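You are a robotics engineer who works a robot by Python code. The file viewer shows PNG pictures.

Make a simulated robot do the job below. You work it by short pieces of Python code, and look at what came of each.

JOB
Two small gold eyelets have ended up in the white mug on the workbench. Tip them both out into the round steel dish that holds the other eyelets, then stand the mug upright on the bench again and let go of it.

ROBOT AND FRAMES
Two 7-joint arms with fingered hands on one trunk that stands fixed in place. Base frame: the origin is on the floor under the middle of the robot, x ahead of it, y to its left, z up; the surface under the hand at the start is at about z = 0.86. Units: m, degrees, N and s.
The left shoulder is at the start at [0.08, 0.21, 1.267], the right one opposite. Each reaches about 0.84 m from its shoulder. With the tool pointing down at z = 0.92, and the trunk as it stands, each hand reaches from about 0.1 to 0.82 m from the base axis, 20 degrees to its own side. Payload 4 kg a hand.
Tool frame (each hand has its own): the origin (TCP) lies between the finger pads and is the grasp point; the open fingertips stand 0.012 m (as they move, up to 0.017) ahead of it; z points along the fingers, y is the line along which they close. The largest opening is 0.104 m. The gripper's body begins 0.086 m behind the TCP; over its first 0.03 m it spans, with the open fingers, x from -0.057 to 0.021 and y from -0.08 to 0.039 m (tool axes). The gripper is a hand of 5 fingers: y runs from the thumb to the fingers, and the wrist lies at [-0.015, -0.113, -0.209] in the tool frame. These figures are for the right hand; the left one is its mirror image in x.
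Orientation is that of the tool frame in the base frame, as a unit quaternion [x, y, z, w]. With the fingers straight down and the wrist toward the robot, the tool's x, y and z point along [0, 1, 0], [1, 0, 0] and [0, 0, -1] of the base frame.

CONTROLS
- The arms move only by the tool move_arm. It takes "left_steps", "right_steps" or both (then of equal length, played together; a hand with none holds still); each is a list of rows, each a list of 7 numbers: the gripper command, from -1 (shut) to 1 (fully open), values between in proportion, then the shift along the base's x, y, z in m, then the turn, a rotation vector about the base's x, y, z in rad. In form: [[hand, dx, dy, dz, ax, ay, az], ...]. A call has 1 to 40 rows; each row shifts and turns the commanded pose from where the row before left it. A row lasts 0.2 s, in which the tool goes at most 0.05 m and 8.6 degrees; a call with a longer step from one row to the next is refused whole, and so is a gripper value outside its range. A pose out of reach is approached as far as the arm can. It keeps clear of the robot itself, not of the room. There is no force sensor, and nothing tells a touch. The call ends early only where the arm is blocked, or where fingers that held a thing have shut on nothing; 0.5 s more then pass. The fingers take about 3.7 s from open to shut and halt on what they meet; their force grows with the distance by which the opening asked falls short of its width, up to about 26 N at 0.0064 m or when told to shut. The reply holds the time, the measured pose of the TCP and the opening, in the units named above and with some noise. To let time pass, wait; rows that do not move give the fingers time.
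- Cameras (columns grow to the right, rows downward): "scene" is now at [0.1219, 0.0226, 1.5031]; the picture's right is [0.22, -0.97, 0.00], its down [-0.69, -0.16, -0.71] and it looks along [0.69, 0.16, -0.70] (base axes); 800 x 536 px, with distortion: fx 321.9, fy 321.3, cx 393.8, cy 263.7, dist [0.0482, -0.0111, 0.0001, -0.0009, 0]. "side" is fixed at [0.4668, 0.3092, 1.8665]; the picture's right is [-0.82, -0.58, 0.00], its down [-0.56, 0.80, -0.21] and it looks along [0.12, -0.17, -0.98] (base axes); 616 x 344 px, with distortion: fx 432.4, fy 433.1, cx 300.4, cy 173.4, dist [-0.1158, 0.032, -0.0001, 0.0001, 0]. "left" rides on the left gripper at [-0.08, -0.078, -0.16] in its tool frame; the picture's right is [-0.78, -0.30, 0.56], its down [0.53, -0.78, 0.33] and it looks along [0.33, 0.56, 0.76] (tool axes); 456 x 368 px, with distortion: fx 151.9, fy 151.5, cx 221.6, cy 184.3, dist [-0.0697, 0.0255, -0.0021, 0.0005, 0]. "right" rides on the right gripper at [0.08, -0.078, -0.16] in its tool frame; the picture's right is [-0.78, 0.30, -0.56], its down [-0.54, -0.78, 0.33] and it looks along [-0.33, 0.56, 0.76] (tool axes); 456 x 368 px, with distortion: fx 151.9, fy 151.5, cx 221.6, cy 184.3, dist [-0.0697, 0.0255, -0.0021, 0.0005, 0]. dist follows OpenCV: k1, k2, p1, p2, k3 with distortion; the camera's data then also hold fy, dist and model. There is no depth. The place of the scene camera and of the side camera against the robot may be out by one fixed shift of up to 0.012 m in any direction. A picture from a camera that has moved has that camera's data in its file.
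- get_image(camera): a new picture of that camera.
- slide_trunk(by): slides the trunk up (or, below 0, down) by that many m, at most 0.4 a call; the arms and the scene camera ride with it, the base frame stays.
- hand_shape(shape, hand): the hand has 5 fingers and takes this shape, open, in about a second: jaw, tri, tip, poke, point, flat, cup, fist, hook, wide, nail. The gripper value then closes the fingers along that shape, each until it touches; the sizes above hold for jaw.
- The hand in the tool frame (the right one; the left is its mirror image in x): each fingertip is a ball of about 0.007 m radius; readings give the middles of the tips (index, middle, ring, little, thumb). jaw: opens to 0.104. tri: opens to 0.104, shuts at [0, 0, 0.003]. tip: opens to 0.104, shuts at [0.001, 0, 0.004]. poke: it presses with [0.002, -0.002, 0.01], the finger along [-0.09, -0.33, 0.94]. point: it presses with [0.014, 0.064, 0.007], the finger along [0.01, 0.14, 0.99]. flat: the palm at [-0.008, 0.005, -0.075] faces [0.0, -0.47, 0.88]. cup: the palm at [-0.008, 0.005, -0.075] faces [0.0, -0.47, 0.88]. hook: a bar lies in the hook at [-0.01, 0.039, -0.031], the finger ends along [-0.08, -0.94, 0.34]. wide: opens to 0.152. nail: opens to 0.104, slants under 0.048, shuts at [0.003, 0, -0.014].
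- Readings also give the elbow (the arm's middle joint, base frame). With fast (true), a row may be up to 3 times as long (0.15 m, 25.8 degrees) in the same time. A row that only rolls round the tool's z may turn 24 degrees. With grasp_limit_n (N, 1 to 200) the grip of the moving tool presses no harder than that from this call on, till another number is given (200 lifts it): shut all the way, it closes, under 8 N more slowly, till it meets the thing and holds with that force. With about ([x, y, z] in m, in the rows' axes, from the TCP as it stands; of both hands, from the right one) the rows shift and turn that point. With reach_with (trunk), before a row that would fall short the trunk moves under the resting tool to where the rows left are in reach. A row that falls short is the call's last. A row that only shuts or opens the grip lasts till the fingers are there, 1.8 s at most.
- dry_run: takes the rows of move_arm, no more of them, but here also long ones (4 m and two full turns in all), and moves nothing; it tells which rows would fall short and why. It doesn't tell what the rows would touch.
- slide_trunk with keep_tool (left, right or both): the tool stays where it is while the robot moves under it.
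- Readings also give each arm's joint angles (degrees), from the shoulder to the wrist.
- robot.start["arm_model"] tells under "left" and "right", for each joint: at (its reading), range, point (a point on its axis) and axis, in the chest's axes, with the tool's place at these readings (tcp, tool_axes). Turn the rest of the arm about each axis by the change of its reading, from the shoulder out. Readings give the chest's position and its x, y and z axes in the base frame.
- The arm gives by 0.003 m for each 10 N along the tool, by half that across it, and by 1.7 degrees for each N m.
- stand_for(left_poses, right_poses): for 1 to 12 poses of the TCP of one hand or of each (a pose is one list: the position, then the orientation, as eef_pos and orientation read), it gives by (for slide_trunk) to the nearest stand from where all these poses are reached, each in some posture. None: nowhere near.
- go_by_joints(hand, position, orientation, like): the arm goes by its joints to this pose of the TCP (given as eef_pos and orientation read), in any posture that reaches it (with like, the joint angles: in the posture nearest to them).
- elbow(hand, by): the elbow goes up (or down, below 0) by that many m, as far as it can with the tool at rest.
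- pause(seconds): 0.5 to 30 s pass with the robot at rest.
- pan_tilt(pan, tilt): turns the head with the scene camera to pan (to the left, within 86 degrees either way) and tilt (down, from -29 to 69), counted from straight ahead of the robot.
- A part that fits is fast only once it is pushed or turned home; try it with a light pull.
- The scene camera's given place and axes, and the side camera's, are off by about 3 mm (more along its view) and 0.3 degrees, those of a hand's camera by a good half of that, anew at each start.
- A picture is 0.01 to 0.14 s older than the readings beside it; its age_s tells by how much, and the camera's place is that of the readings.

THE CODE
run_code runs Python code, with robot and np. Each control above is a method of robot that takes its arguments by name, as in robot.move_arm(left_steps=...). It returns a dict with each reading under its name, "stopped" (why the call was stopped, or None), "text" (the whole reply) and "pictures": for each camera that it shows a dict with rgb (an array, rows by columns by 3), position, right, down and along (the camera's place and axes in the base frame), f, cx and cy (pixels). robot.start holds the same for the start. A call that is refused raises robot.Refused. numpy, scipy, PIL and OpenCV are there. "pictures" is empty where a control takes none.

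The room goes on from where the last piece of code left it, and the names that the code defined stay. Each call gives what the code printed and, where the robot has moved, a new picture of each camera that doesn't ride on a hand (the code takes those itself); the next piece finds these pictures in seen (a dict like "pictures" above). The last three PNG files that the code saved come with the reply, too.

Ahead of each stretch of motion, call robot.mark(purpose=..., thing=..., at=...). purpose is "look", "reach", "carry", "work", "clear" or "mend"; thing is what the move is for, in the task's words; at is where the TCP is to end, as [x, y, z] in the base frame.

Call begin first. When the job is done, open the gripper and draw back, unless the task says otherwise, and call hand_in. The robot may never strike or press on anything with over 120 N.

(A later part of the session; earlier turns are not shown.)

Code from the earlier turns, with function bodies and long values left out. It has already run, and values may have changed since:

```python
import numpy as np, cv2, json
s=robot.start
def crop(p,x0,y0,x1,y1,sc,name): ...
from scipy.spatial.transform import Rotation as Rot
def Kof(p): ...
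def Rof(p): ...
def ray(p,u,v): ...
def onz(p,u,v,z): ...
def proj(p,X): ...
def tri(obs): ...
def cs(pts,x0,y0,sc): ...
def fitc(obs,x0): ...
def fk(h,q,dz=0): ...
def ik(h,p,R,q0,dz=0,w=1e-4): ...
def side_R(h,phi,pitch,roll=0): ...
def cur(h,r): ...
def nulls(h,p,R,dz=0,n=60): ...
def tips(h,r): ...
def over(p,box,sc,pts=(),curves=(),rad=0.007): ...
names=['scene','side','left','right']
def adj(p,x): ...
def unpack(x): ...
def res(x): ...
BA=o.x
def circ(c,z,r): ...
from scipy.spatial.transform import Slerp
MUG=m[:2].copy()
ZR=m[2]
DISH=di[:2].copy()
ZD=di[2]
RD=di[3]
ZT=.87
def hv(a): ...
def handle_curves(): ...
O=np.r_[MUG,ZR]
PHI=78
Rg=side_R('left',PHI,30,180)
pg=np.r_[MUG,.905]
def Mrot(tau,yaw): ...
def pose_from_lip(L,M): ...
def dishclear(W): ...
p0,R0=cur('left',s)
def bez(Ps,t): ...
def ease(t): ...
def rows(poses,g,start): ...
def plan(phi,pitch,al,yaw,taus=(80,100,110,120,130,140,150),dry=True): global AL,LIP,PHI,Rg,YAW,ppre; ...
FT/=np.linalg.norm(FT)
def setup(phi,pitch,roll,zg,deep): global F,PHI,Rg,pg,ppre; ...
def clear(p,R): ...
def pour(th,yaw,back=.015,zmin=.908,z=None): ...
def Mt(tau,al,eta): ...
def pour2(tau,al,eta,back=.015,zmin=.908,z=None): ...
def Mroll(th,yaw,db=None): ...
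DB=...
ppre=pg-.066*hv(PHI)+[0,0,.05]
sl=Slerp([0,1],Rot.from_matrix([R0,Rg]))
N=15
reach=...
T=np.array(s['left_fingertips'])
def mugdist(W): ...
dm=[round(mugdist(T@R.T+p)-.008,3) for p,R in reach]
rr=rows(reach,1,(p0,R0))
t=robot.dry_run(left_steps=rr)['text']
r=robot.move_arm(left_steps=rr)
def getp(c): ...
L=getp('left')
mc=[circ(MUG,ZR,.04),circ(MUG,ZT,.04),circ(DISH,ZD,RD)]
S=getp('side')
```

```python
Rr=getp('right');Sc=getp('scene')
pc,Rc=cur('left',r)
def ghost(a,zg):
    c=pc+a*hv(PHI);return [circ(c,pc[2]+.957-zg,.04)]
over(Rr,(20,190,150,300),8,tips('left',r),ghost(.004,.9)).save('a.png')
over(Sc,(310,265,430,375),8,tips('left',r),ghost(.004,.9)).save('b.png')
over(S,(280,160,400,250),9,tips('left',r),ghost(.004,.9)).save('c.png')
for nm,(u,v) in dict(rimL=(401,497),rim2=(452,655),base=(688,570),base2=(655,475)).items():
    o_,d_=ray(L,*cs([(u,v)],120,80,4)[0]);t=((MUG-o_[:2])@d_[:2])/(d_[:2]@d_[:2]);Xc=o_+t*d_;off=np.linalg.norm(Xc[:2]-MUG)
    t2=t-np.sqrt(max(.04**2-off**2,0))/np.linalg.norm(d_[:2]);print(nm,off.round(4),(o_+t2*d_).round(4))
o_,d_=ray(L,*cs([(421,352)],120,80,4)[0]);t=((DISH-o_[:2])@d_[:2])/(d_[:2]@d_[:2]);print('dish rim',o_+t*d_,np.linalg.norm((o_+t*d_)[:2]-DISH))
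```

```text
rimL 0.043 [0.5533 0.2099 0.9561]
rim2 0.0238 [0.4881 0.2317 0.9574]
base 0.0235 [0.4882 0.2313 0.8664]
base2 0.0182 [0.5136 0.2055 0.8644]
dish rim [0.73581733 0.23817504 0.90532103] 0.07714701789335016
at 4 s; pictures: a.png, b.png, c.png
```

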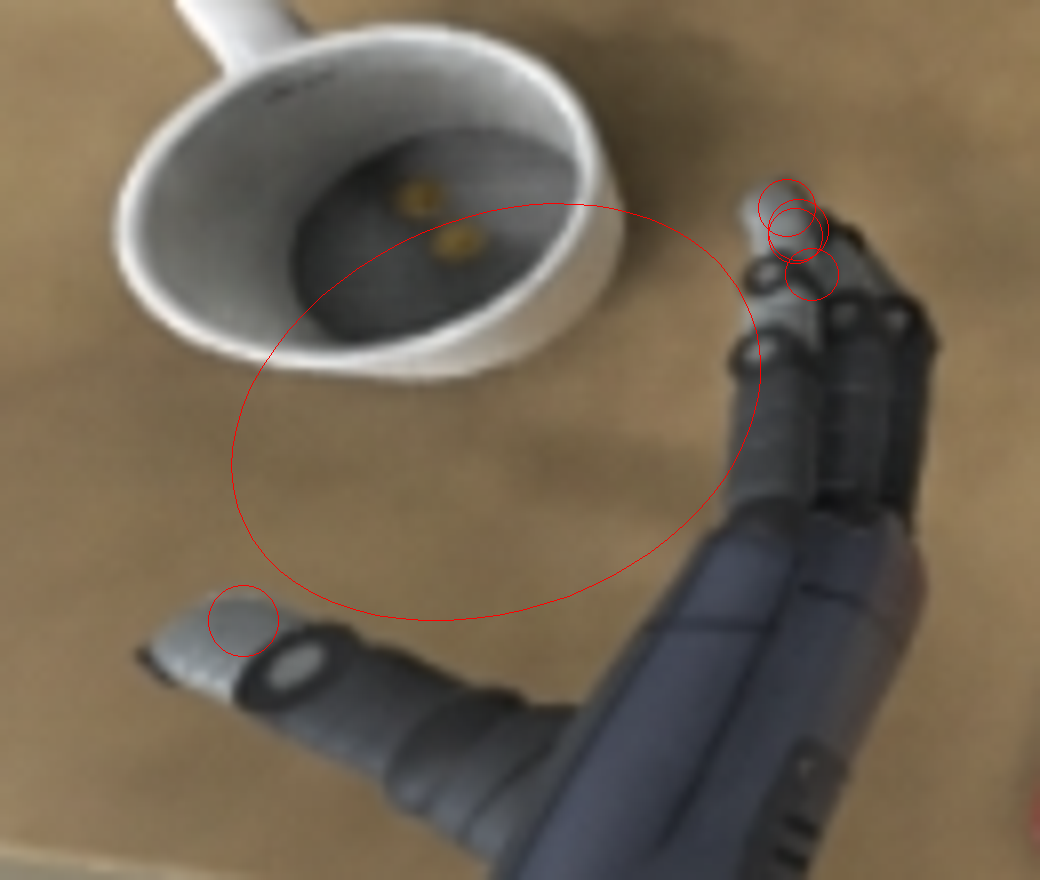

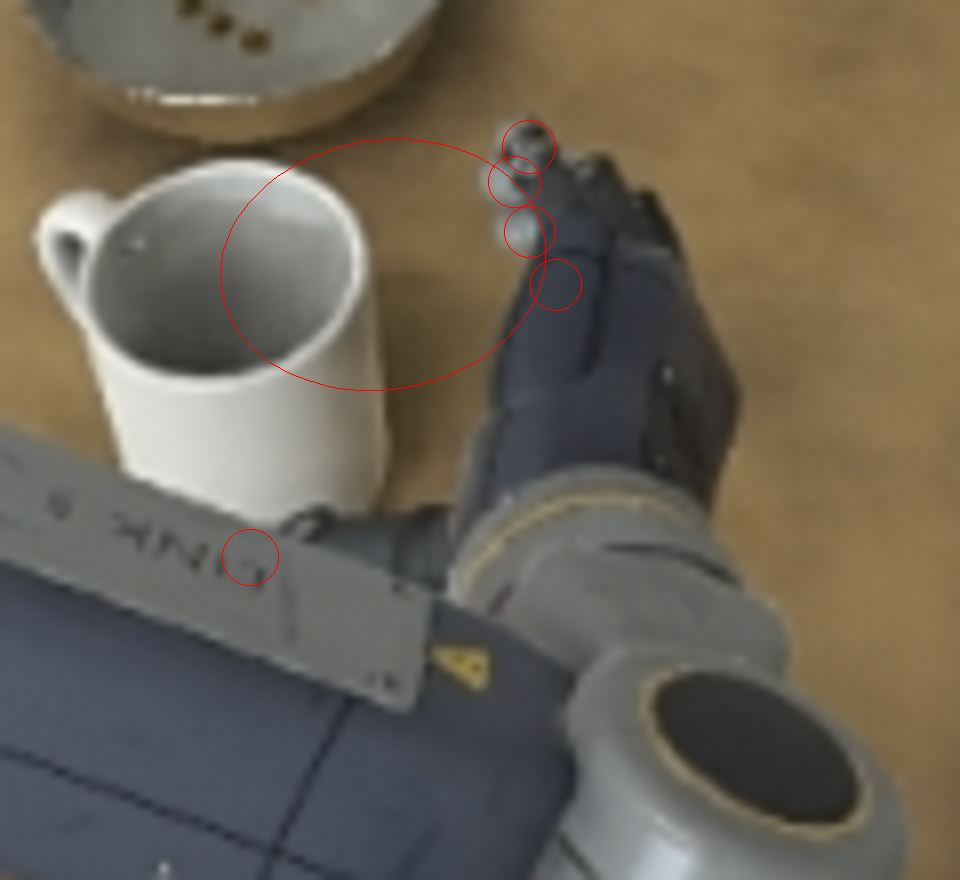

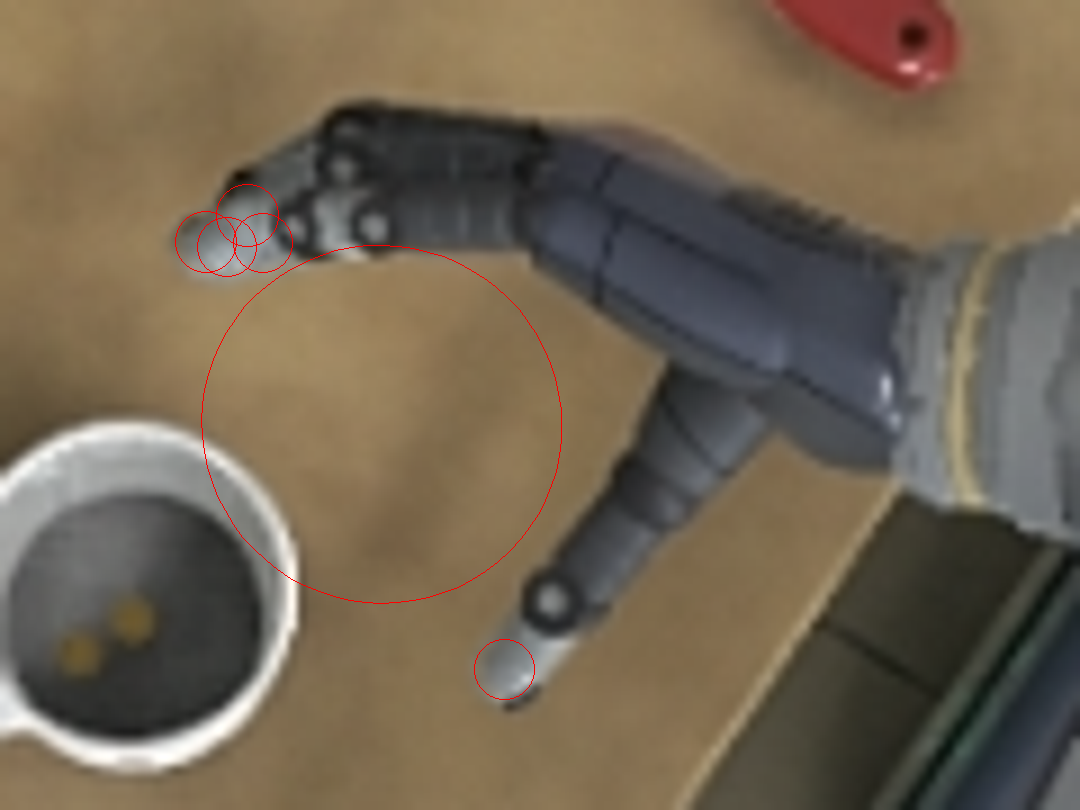

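```python
HF=np.stack([hv(PHI),hv(PHI-90),[0,0,1]],1)
J_={}
for nm,a,b in [('lPIP',(375,228),(760,353)),('lDIP',(298,229),(767,274)),('lMCP',(525,215),(772,515)),('rPIP',(343,168),(845,316)),('mPIP',(348,133),(897,318)),('thumbIP',(551,600),(298,664))]:
    X_,e=tri([(S,*cs([a],280,160,9)[0]),(Rr,*cs([b],20,190,8)[0])]);X_=X_-.007*Rc[:,0];J_[nm]=(X_-pc)@HF
    print(nm,((X_-pc)@Rc).round(4),J_[nm].round(4),np.round(e,4))
J_['ltip']=(tips('left',r)[3]-pc)@HF;print((tips('left',r)-pc)@HF)
seg=np.vstack([np.linspace(J_[a],J_[b],12) for a,b in(('lMCP','lPIP'),('lPIP','lDIP'),('lDIP','ltip'))])
for zg in(.898,.902,.906):
  for a in(.003,.006,.009):
    print(zg,a,[round((np.hypot(np.maximum(np.hypot(seg[:,0]-a,seg[:,1]+y)-.04,0),np.maximum(seg[:,2]+zg-.957,0))-.008).min(),4) for y in(0,.002,.004)])
```

```text
lPIP [ 0.0482  0.0357 -0.0496] [-0.0189  0.0355  0.0665] [0.0007 0.0007]
lDIP [ 0.0473  0.0457 -0.033 ] [-0.005   0.0456  0.0575] [0.0003 0.0003]
lMCP [ 0.0448  0.02   -0.0802] [-0.0471  0.0197  0.079 ] [0.0009 0.0009]
rPIP [ 0.0323  0.0534 -0.0439] [-0.022   0.0533  0.05  ] [0.0007 0.0007]
mPIP [ 0.016   0.0626 -0.0426] [-0.0291  0.0625  0.0353] [0.0002 0.0002]
thumbIP [ 0.0079 -0.0519 -0.0234] [-0.0162 -0.0519  0.0184] [0.0005 0.0005]
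[[-0.00113116  0.05800769 -0.00674896]
 [ 0.008438    0.05931391  0.00781726]
 [ 0.01372559  0.06020403  0.02416533]
 [ 0.00490546  0.05703997  0.04705144]
 [ 0.00225057 -0.05889225 -0.00071257]]
0.898 0.003 [np.float64(-0.0037), np.float64(-0.002), np.float64(-0.0004)]
0.898 0.006 [np.float64(-0.0027), np.float64(-0.0011), np.float64(0.0006)]
0.898 0.009 [np.float64(-0.0016), np.float64(0.0), np.float64(0.0017)]
0.902 0.003 [np.float64(-0.0014), np.float64(0.0001), np.float64(0.0017)]
0.902 0.006 [np.float64(-0.0008), np.float64(0.0008), np.float64(0.0024)]
0.902 0.009 [np.float64(-0.0), np.float64(0.0016), np.float64(0.0033)]
0.906 0.003 [np.float64(0.0011), np.float64(0.0026), np.float64(0.0041)]
0.906 0.006 [np.float64(0.0015), np.float64(0.003), np.float64(0.0046)]
0.906 0.009 [np.float64(0.0021), np.float64(0.0037), np.float64(0.0053)]
at 4 s; pictures: none, as the robot has not moved
```

```python
MUG=MUG+np.array([.0012,-.0015]);ZR=.957;ZT=.866;ZD=.905;DISH=DISH+np.array([.001,-.0015]);O=np.r_[MUG,ZR]
pg=np.r_[MUG,.904]-.005*hv(PHI)+.002*hv(PHI-90)
N=7
app=[(bez([pc,pc*.5+pg*.5+.003*hv(PHI-90)-[0,0,.006],pg],ease(t)),Rc) for t in np.arange(1,N+1)/N]
rr=rows(app,1,(pc,Rc))+[[-1,0,0,0,0,0,0]]
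r=robot.move_arm(left_steps=rr);print(r['text'][:700])
L=getp('left');S=getp('side');Rr=getp('right')
mc=[circ(MUG,ZR,.04),circ(MUG,ZT,.04),circ(DISH,ZD,RD)]
over(L,(120,80,400,320),4,tips('left',r),mc).save('a.png')
over(S,(250,170,370,280),8,tips('left',r),mc[:1]).save('b.png')
over(Rr,(15,175,135,285),8,tips('left',r),mc[:1]).save('c.png')
```

```text
clock: 7.7
left_eef_pos: [0.5292, 0.2374, 0.9043]
left_orientation: [0.727, 0.469, 0.419, -0.273]
left_grip_width: 0.0688
left_shape: jaw
left_fingertips: [[-0.0062, 0.0392, 0.0033], [0.0114, 0.0385, 0.0043], [0.0276, 0.039, -0.0007], [0.0425, 0.0398, -0.0119], [-0.0013, -0.0446, 0.0027]]
left_joint angles: [33.5, 69.6, -126.9, 95.4, -2.1, -87.2, 52.6]
left_elbow: [0.3096, 0.3772, 1.1723]
right_eef_pos: [0.5802, 0.0602, 1.1865]
right_orientation: [0.707, 0.707, -0.001, 0.0]
right_grip_width: 0.1039
right_shape: jaw
right_fingertips: [[0.0056, 0.0585, 0.0033], [-0.0104, 0.0594, 0.0044], [-0.0278, 0.0593, -0.0004], [-0.0434, 0.0564, -0.0188], [0.0, -0.0583, 0.0018]]
right_joint angles: [-14.6,
at 8 s; pictures: scene, side, a.png, b.png, c.png
```

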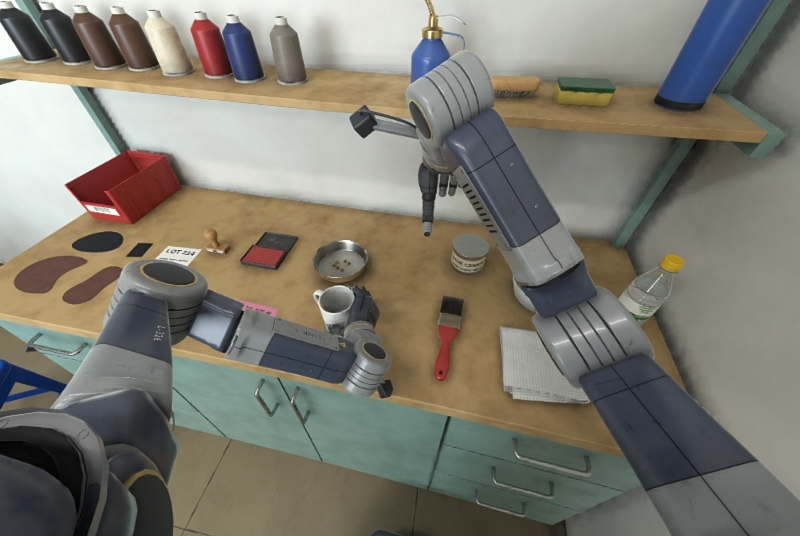

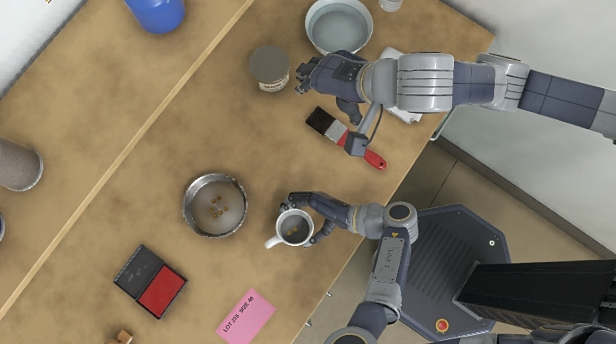

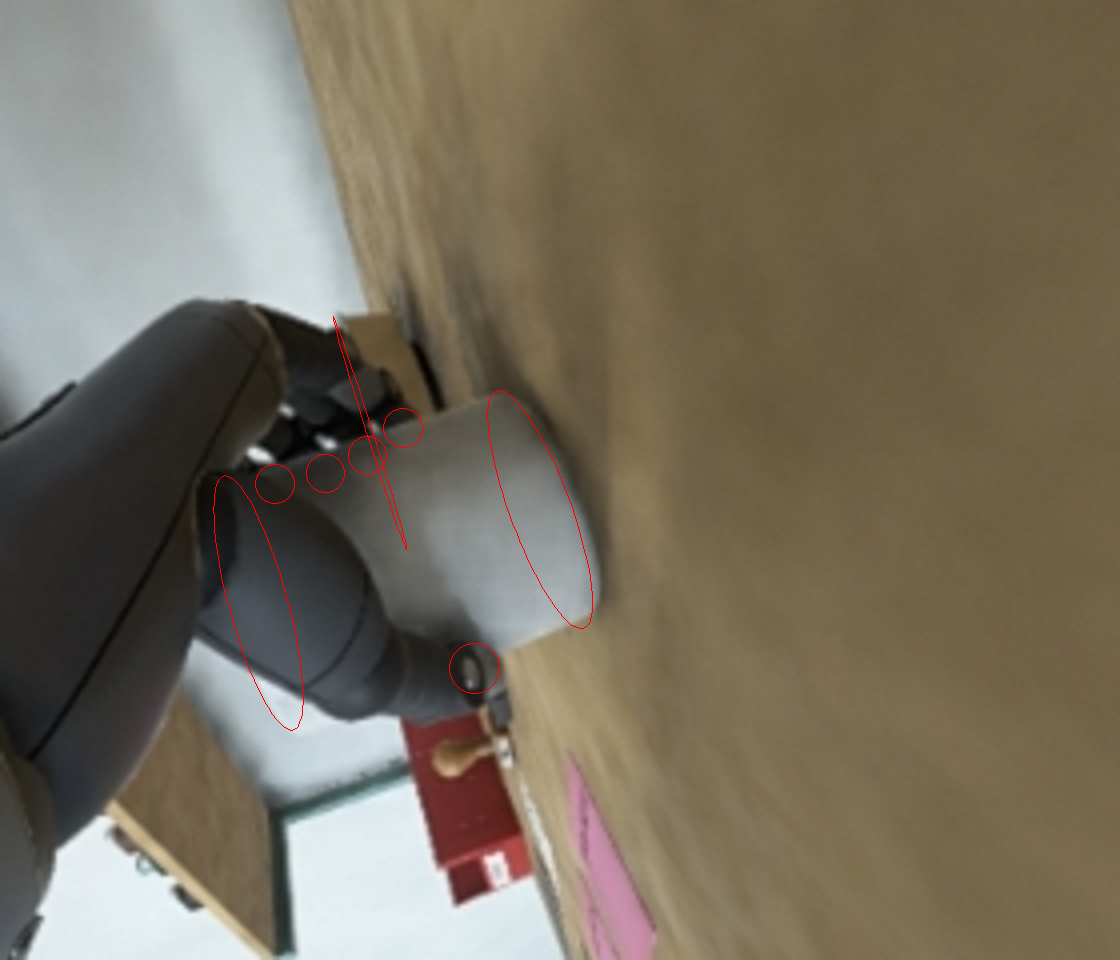

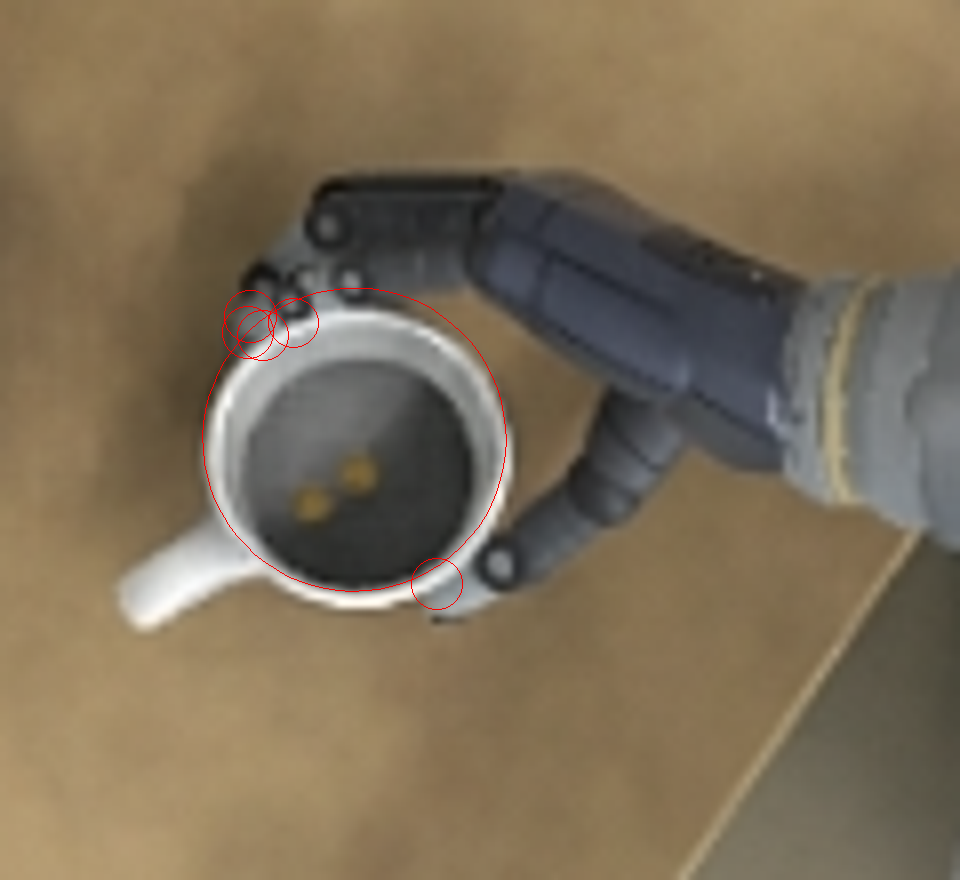

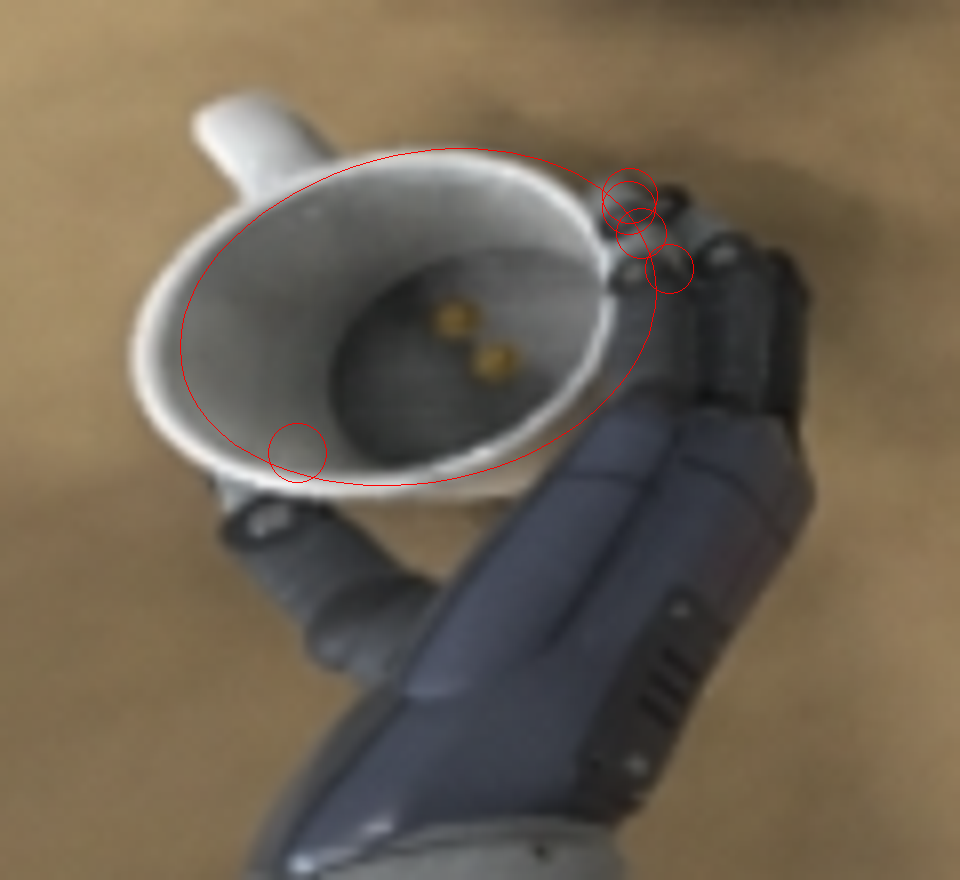

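```python
pgrasp,Rgrasp=cur('left',r);pg,Rg=pgrasp.copy(),Rgrasp.copy();F=Rg@FT;L_grasp=L
O=np.r_[MUG+[-.0023,.0015],ZR]
HS=[((0,-.047,.002),.009),((0,-.05,-.022),.011),((0,-.046,-.045),.013),((0,-.04,-.07),.018),((0,-.035,-.095),.022),
((.0425,.043,-.012),.009),((.045,.04,-.03),.009),((.046,.034,-.048),.01),((.045,.02,-.078),.014),((.043,-.01,-.097),.016),((.04,-.035,-.11),.018)]
for x in(-.008,.011,.028): HS+=[((x,.043,.002),.009),((x,.05,-.018),.009),((x,.056,-.038),.011),((x,.03,-.075),.014),((x,-.005,-.095),.018)]
HS+=[((.015,-.05,-.125),.036),((.015,-.08,-.165),.04),((.015,-.113,-.209),.055),((-.085,-.086,-.171),.027)]
HC=np.array([a for a,b in HS]);HR=np.array([b for a,b in HS])
YAW=17;DB=9;TH0=88
(p1,R1),inf=pour(TH0,YAW,z=.958);print(inf,p1)
N=20;carry=[]
for t in np.arange(1,N+1)/N:
    e=ease(t);k=ease(np.clip((t-.12)/.88,0,1))
    carry.append((bez([pg,pg+[0,0,.11],p1+[-.05,-.045,.04],p1],e),Mroll(TH0*k,YAW*k,DB*k)@Rg))
cl=np.array([clear(*a) for a in carry]);print(cl.round(3).T)
rr=rows(carry,-1,(pg,Rg));a=np.array(rr);print(np.linalg.norm(a[:,1:4],axis=1).max(),np.degrees(np.linalg.norm(a[:,4:],axis=1)).max())
ext=[]
for th,DB in[(110,9),(130,9),(145,7),(155,2),(162,-5),(168,-14)]:
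    a,inf=pour(th,YAW);ext.append(a);print(th,inf,np.round(clear(*a),3))
t=robot.dry_run(left_steps=rows(carry+ext,-1,(pg,Rg)))['text'];print(t)
assert t.startswith('every') and cl[:,0].min()>.012
robot.mark(purpose='carry',thing='white mug',at=p1.tolist())
r=robot.move_arm(left_steps=rr);print(r['text'][:420])
def mugcurves(r):
    p,R=cur('left',r);M=R@Rg.T;return [(c+O-pg)@M.T+p for c in [circ((0,0),0,.04),circ((0,0),ZT-ZR,.04)]+handle_curves()]
def look(r,ov=True):
    global L,S,Rr,Sc
    L=getp('left');S=getp('side');Rr=getp('right');mc=mugcurves(r)+[circ(DISH,ZD,RD)] if ov else []
    over(L,(120,80,400,320),4,(),mc).save('a.png')
    over(S,(160,155,290,290),7,(),mc).save('b.png')
    over(Rr,(25,80,155,195),8,(),mc).save('c.png')
look(r)
```

```text
{'tau': 76, 'al': -36, 'hd': -68, 'z': 0.958} [0.67210763 0.37350512 0.97752005]
[[0.066 0.066 0.067 0.068 0.067 0.063 0.06  0.058 0.056 0.053 0.051 0.049
  0.04  0.034 0.03  0.026 0.022 0.017 0.015 0.013]
 [0.024 0.03  0.04  0.051 0.062 0.073 0.081 0.088 0.093 0.095 0.091 0.086
  0.079 0.072 0.064 0.057 0.051 0.047 0.044 0.043]
 [0.004 0.01  0.02  0.031 0.043 0.054 0.063 0.072 0.078 0.082 0.085 0.085
  0.085 0.083 0.08  0.078 0.075 0.072 0.071 0.07 ]]
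0.019103685575355116 6.958196005316477
110 {'tau': 93, 'al': -28, 'hd': -79, 'z': 0.948} [0.01  0.048 0.082]
130 {'tau': 106, 'al': -18, 'hd': -91, 'z': 0.931} [0.01  0.038 0.065]
145 {'tau': 116, 'al': -9, 'hd': -102, 'z': 0.923} [0.011 0.038 0.057]
155 {'tau': 125, 'al': -3, 'hd': -110, 'z': 0.916} [0.011 0.036 0.05 ]
162 {'tau': 134, 'al': 0, 'hd': -115, 'z': 0.918} [0.011 0.043 0.052]
168 {'tau': 145, 'al': 4, 'hd': -119, 'z': 0.925} [0.011 0.047 0.059]
every row is in reach
left fingertips at the last pose, as now bent (base frame): [[0.704, 0.359, 0.974], [0.708, 0.351, 0.96], [0.708, 0.342, 0.945], [0.7, 0.334, 0.929], [0.709, 0.285, 1.012]]
clock: 12.3
left_eef_pos: [0.6708, 0.3738, 0.9771]
left_orientation: [0.682, -0.108, 0.326, -0.645]
left_grip_width: 0.0674
left_shape: jaw
left_fingertips: [[-0.0062, 0.0392, 0.0033], [0.0113, 0.0408, 0.004], [0.0264, 0.0397, 0.0], [0.0425, 0.0398, -0.0119], [0.0, -0.0447, 0.0035]]
left_joint angles: [29.1, 84.8, -124.6, 65.8, 32.5, -63.0, -44.4]
left_elbow: [0.336, 0.369, 1.2501]
right_eef_pos: [0.5804, 0.0607, 1.1
at 12 s; pictures: scene, side, a.png, b.png, c.png
```

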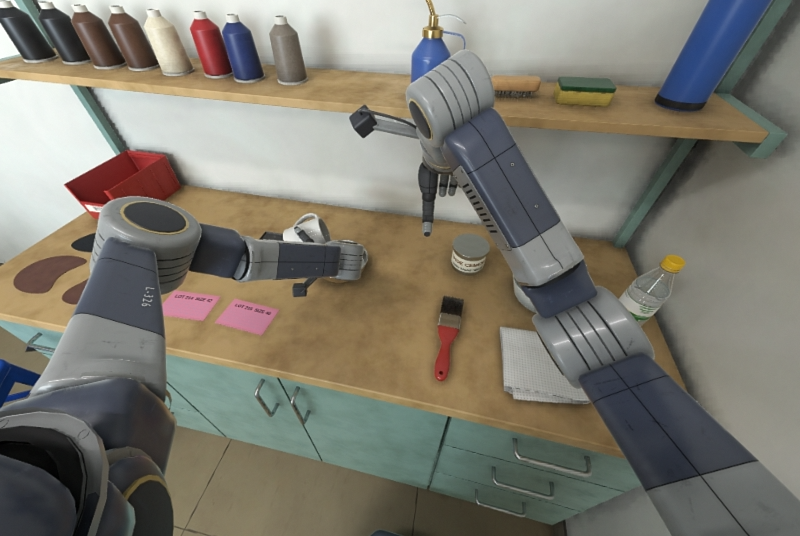

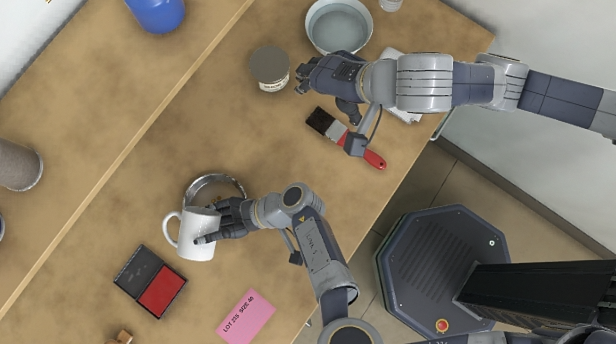

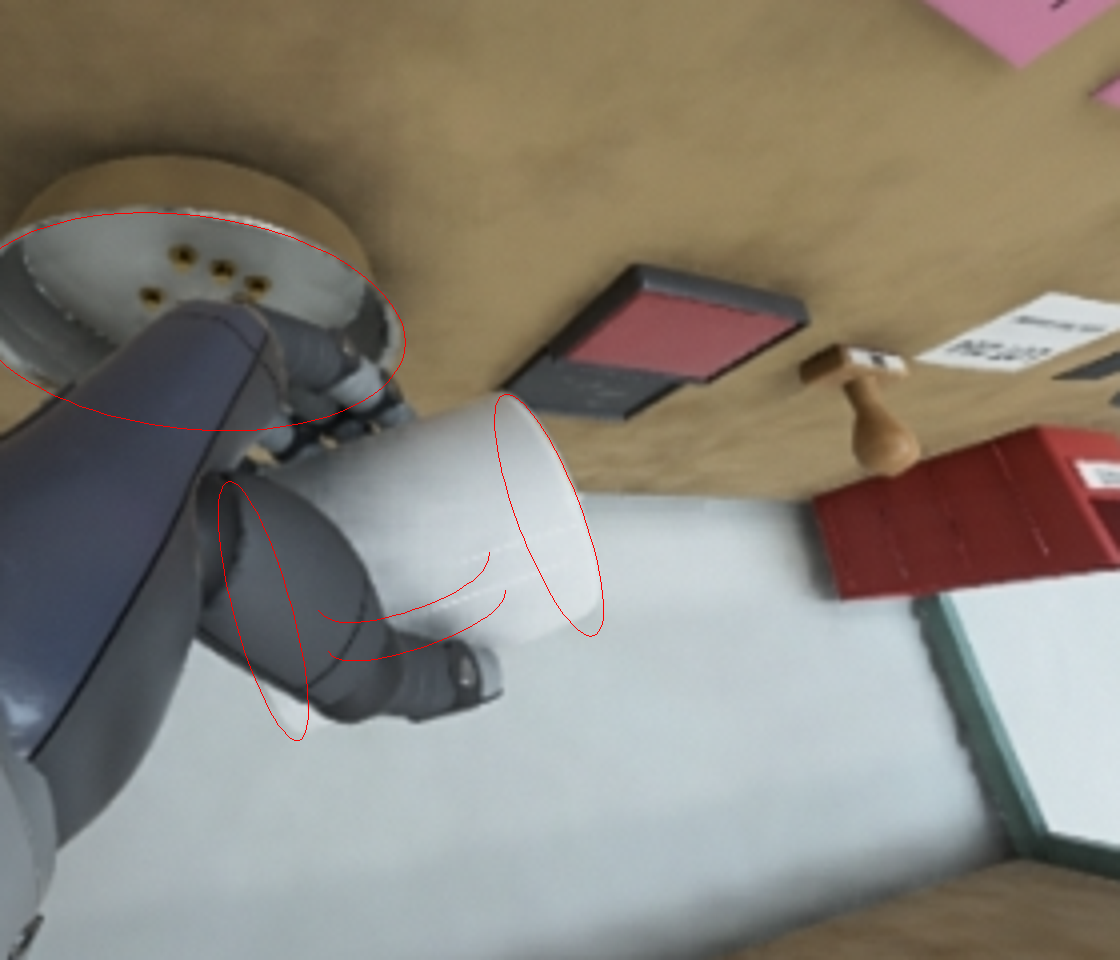

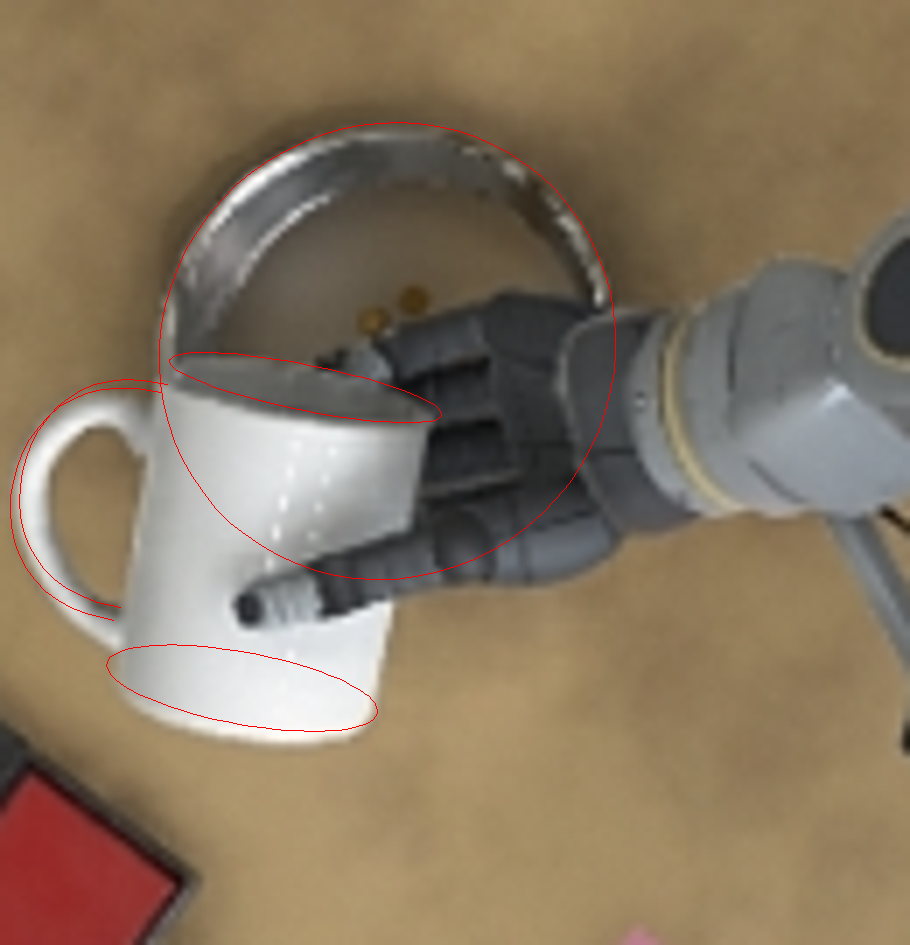

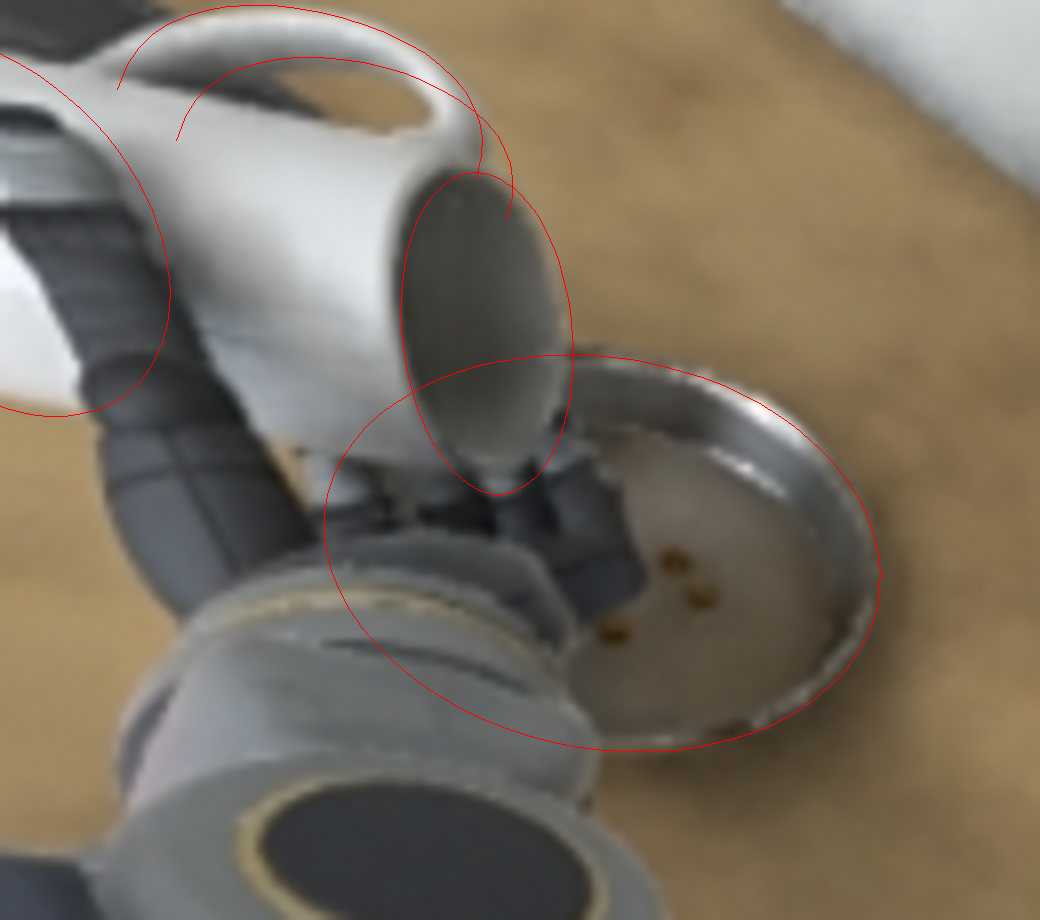

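```python
from scipy.interpolate import PchipInterpolator as PI
pcmd,Rcmd=carry[-1]
AZ=np.degrees(np.arctan2(F[1],F[0]))+YAW
def eta_for(tau,al):
    f=Mt(tau,al,al)@F;return al+AZ-np.degrees(np.arctan2(f[1],f[0]))
Mc=Rcmd@Rg.T;g=Mc.T@[0,0,-1.];tau0=np.degrees(np.arccos(Mc[2,2]));al0=np.degrees(np.arctan2(g[1],g[0]))
kn=[0,2,6,10,16,21,23]
ftau=PI(kn,[tau0,tau0+3,91,102,116,127,129]);fal=PI(kn,[al0,al0+4,-17,-4,1,2,2])
NS=23;zs=[.958]+[pour2(float(ftau(i)),float(fal(i)),eta_for(ftau(i),fal(i)),zmin=.912)[1] for i in range(1,NS+1)]
print(zs)
zs=np.array(zs);zz=np.polyval(np.polyfit(np.arange(NS+1),zs,4),np.arange(NS+1))+.0005
tip=[pour2(float(ftau(i)),float(fal(i)),eta_for(ftau(i),fal(i)),z=zz[i])[0] for i in range(1,NS+1)]
cl=np.array([clear(*a) for a in tip]);print(cl.round(3).T)
print([(p+R@[.015,-.113,-.209]).round(3).tolist() for p,R in tip[::3]])
rr=rows(tip,-1,(pcmd,Rcmd));a=np.array(rr);print(np.linalg.norm(a[:,1:4],axis=1).round(3),np.degrees(np.linalg.norm(a[:,4:],axis=1)).round(1))
t=robot.dry_run(left_steps=rr)['text'];print(t)
assert t.startswith('every') and cl[:,0].min()>.008
robot.mark(purpose='work',thing='tip the two eyelets from the white mug into the round steel dish',at=tip[-1][0].tolist())
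r=robot.move_arm(left_steps=rr);print(r['text'][:420])
pcmd,Rcmd=tip[-1]
look(r,False);over(L,(60,90,300,300),4).save('a.png')
```

```text
[0.958, 0.954, 0.955, 0.954, 0.952, 0.947, 0.942, 0.937, 0.932, 0.929, 0.927, 0.925, 0.923, 0.921, 0.92, 0.918, 0.917, 0.916, 0.915, 0.914, 0.913, 0.913, 0.913, 0.913]
[[0.012 0.011 0.01  0.009 0.01  0.011 0.012 0.013 0.013 0.012 0.011 0.01
  0.01  0.01  0.01  0.01  0.011 0.011 0.011 0.012 0.011 0.011 0.01 ]
 [0.044 0.044 0.045 0.046 0.048 0.047 0.046 0.045 0.044 0.043 0.042 0.04
  0.039 0.039 0.038 0.038 0.038 0.038 0.039 0.039 0.039 0.038 0.037]
 [0.071 0.072 0.074 0.075 0.077 0.077 0.073 0.069 0.066 0.062 0.059 0.057
  0.055 0.053 0.052 0.051 0.05  0.05  0.049 0.049 0.048 0.048 0.046]]
[[0.532, 0.213, 1.084], [0.54, 0.224, 1.1], [0.552, 0.236, 1.112], [0.559, 0.24, 1.112], [0.554, 0.232, 1.096], [0.545, 0.222, 1.079], [0.535, 0.21, 1.058], [0.529, 0.202, 1.042]]
[0.001 0.001 0.002 0.004 0.004 0.005 0.005 0.005 0.005 0.004 0.003 0.003
 0.003 0.002 0.002 0.002 0.002 0.003 0.003 0.002 0.002 0.001 0.001] [2.4 3.3 4.6 6.  6.6 6.4 6.3 6.6 6.  4.7 3.7 3.3 3.  2.8 2.6 2.5 2.6 2.6
 2.5 2.2 1.7 1.2 0.9]
every row is in reach
left fingertips at the last pose, as now bent (base frame): [[0.708, 0.371, 0.95], [0.71, 0.36, 0.937], [0.709, 0.348, 0.925], [0.7, 0.334, 0.914], [0.72, 0.308, 1.004]]
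clock: 17.5
left_eef_pos: [0.7104, 0.339, 0.9724]
left_orientation: [-0.339, 0.613, -0.189, 0.688]
left_grip_width: 0.0674
left_shape: jaw
left_fingertips: [[-0.0062, 0.0392, 0.0033], [0.0113, 0.0408, 0.004], [0.028, 0.039, -0.0005], [0.0439, 0.0409, -0.0121], [0.0, -0.0447, 0.0035]]
left_joint angles: [25.7, 78.7, -126.1, 60.2, 21.0, -66.0, -110.1]
left_elbow: [0.344, 0.3534, 1.2203]
right_eef_pos: [0.5805, 0.0606,
at 18 s; pictures: scene, side, b.png, c.png, a.png
```

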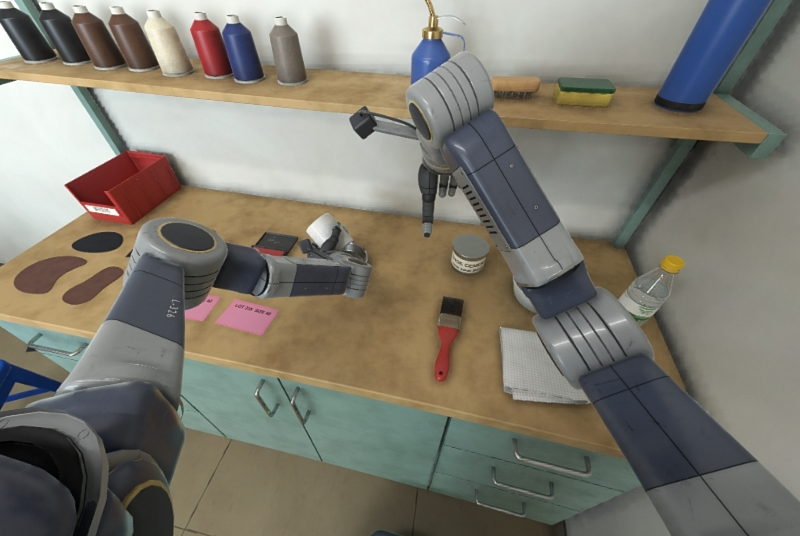

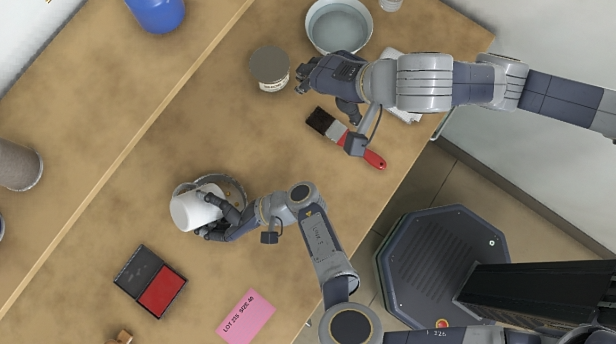

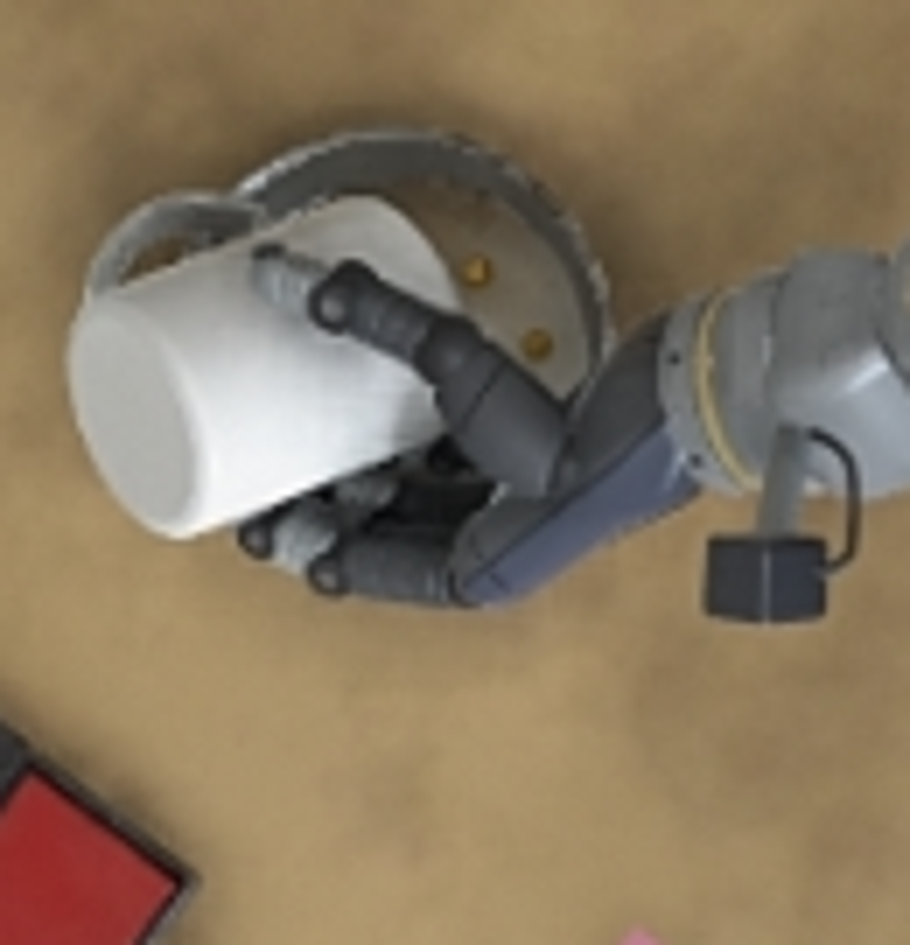

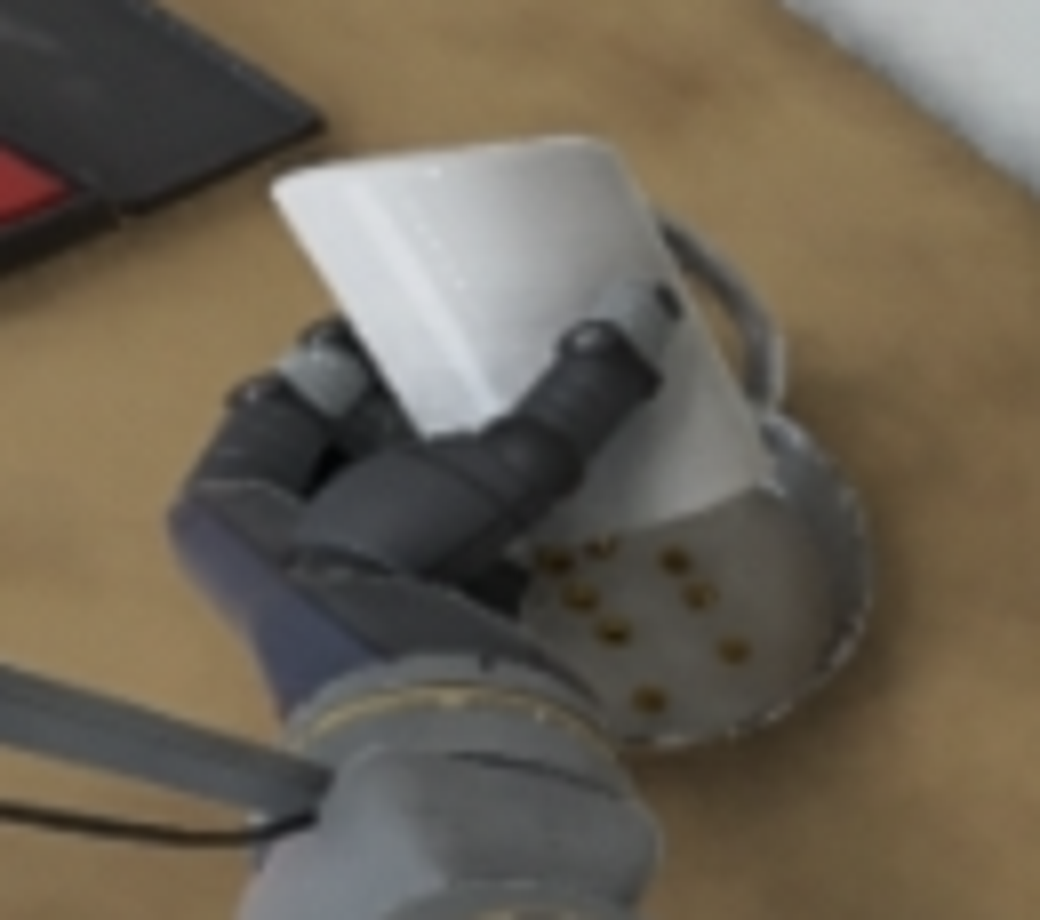

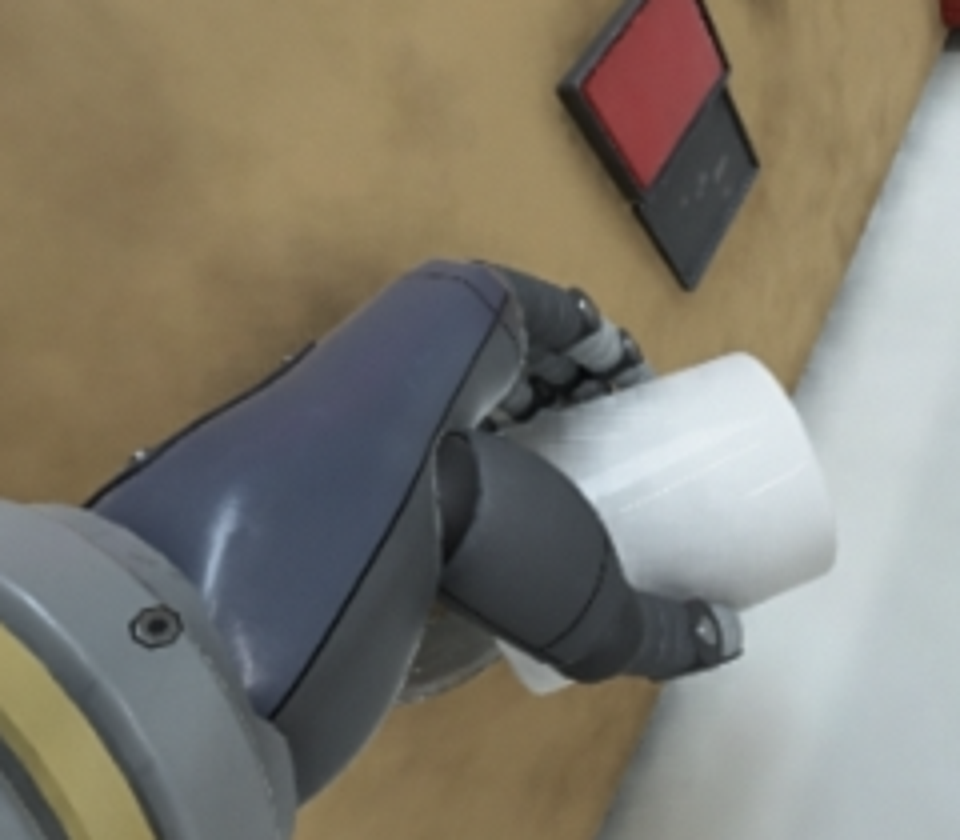

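```python
pc,Rc=cur('left',r)
Rp=Rot.from_rotvec(hv(PHI)*np.radians(1.3)).as_matrix()@Rgrasp;pp=pgrasp+[0,0,-.002]
print('up after fix',(Rp@Rgrasp.T)[:,2]@HF)
N=30;ts=np.arange(1,N+1)/N
w=np.array([1.5,3.5,5.5,7]+[8]*16+[7,5.5,4,2.5,1]+[0]*5);k=np.cumsum(w)/w.sum()
sl=Slerp([0,1],Rot.from_matrix([Rc,Rp]))
back=[(bez([pc,pc+[-.005,0,.085],pp+[.03,.02,.11],pp+[0,0,.07],pp],.25*(1-(1-t)**2)+.75*ease(t)),sl(min(kk,1)).as_matrix()) for t,kk in zip(ts,k)]
cl=np.array([clear(*a) for a in back]);print(cl.round(3).T)
rr=rows(back,-1,(pc,Rc));a=np.array(rr);print(np.linalg.norm(a[:,1:4],axis=1).round(3),np.degrees(np.linalg.norm(a[:,4:],axis=1)).round(1),a[10,4:]@(back[10][1]@FT))
print([(p+R@[.015,-.113,-.209]).round(3).tolist() for p,R in back[::3]])
t=robot.dry_run(left_steps=rr)['text'];print(t)
RT=tips('right',r);dmin=min((np.linalg.norm((HC@R.T+p)[:,None]-RT,axis=2).min(1)-HR).min() for p,R in back);print('to right hand',dmin)
assert t.startswith('every') and cl[:,0].min()>.009 and dmin>.04 and a[10,4:]@(back[10][1]@FT)<0
robot.mark(purpose='carry',thing='white mug',at=pp.tolist())
r=robot.move_arm(left_steps=rr);print(r['text'][:420])
L=getp('left');S=getp('side');Rr=getp('right')
mc=[circ(MUG,ZR,.04),circ(MUG,ZT,.04)]
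over(L,(120,80,400,320),4,(),mc).save('a.png')
over(S,(170,160,350,270),6).save('b.png')
over(Rr,(20,115,150,255),7).save('c.png')
```

```text
up after fix [-4.01532835e-17  2.26873336e-02  9.99742609e-01]
[[ 0.013  0.019  0.026  0.032  0.037  0.04   0.041  0.041  0.041  0.041
   0.045  0.051  0.054  0.056  0.058  0.058  0.058  0.06   0.062  0.064
   0.067  0.067  0.067  0.067  0.066  0.066  0.066  0.066  0.066  0.065]
 [ 0.041  0.046  0.051  0.056  0.061  0.067  0.072  0.077  0.08   0.079
   0.079  0.078  0.077  0.076  0.075  0.073  0.072  0.07   0.066  0.062
   0.057  0.052  0.047  0.041  0.035  0.029  0.025  0.021  0.019  0.018]
 [ 0.052  0.059  0.068  0.077  0.086  0.095  0.103  0.11   0.117  0.114
   0.109  0.103  0.096  0.089  0.081  0.073  0.066  0.058  0.052  0.045
   0.039  0.033  0.027  0.021  0.015  0.01   0.005  0.001 -0.001 -0.002]]
[0.006 0.007 0.008 0.008 0.009 0.01  0.011 0.012 0.014 0.015 0.015 0.016
 0.016 0.015 0.015 0.014 0.013 0.012 0.011 0.01  0.009 0.009 0.008 0.007
 0.007 0.006 0.005 0.004 0.002 0.001] [1.4 3.2 5.1 6.5 7.4 7.4 7.4 7.4 7.4 7.4 7.4 7.4 7.4 7.4 7.4 7.4 7.4 7.4
 7.4 7.4 6.5 5.1 3.7 2.3 0.9 0.  0.  0.  0.  0. ] -0.1277250867502348
[[0.527, 0.2, 1.043], [0.524, 0.192, 1.068], [0.509, 0.176, 1.092], [0.479, 0.157, 1.106], [0.442, 0.138, 1.108], [0.408, 0.126, 1.099], [0.381, 0.122, 1.082], [0.365, 0.124, 1.061], [0.359, 0.125, 1.039], [0.358, 0.124, 1.026]]
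every row is in reach
left fingertips at the last pose, as now bent (base frame): [[0.565, 0.222, 0.894], [0.57, 0.229, 0.909], [0.571, 0.233, 0.926], [0.573, 0.23, 0.946], [0.489, 0.258, 0.902]]
to right hand 0.07504670712216868
clock: 23.7
left_eef_pos: [0.5297, 0.2364, 0.9036]
left_orientation: [0.73, 0.464, 0.415, -0.283]
left_grip_width: 0.0674
left_shape: jaw
left_fingertips: [[-0.0062, 0.0392, 0.0033], [0.0111, 0.0387, 0.0037], [0.0269, 0.04, -0.0001], [0.0427, 0.0408, -0.0134], [0.0, -0.0447, 0.0035]]
left_joint angles: [50.5, 39.0, -104.6, 94.7, -28.6, -78.0, 18.2]
left_elbow: [0.186, 0.3727, 1.0377]
right_eef_pos: [0.5803, 0.0604, 1
at 24 s; pictures: scene, side, a.png, b.png, c.png
```

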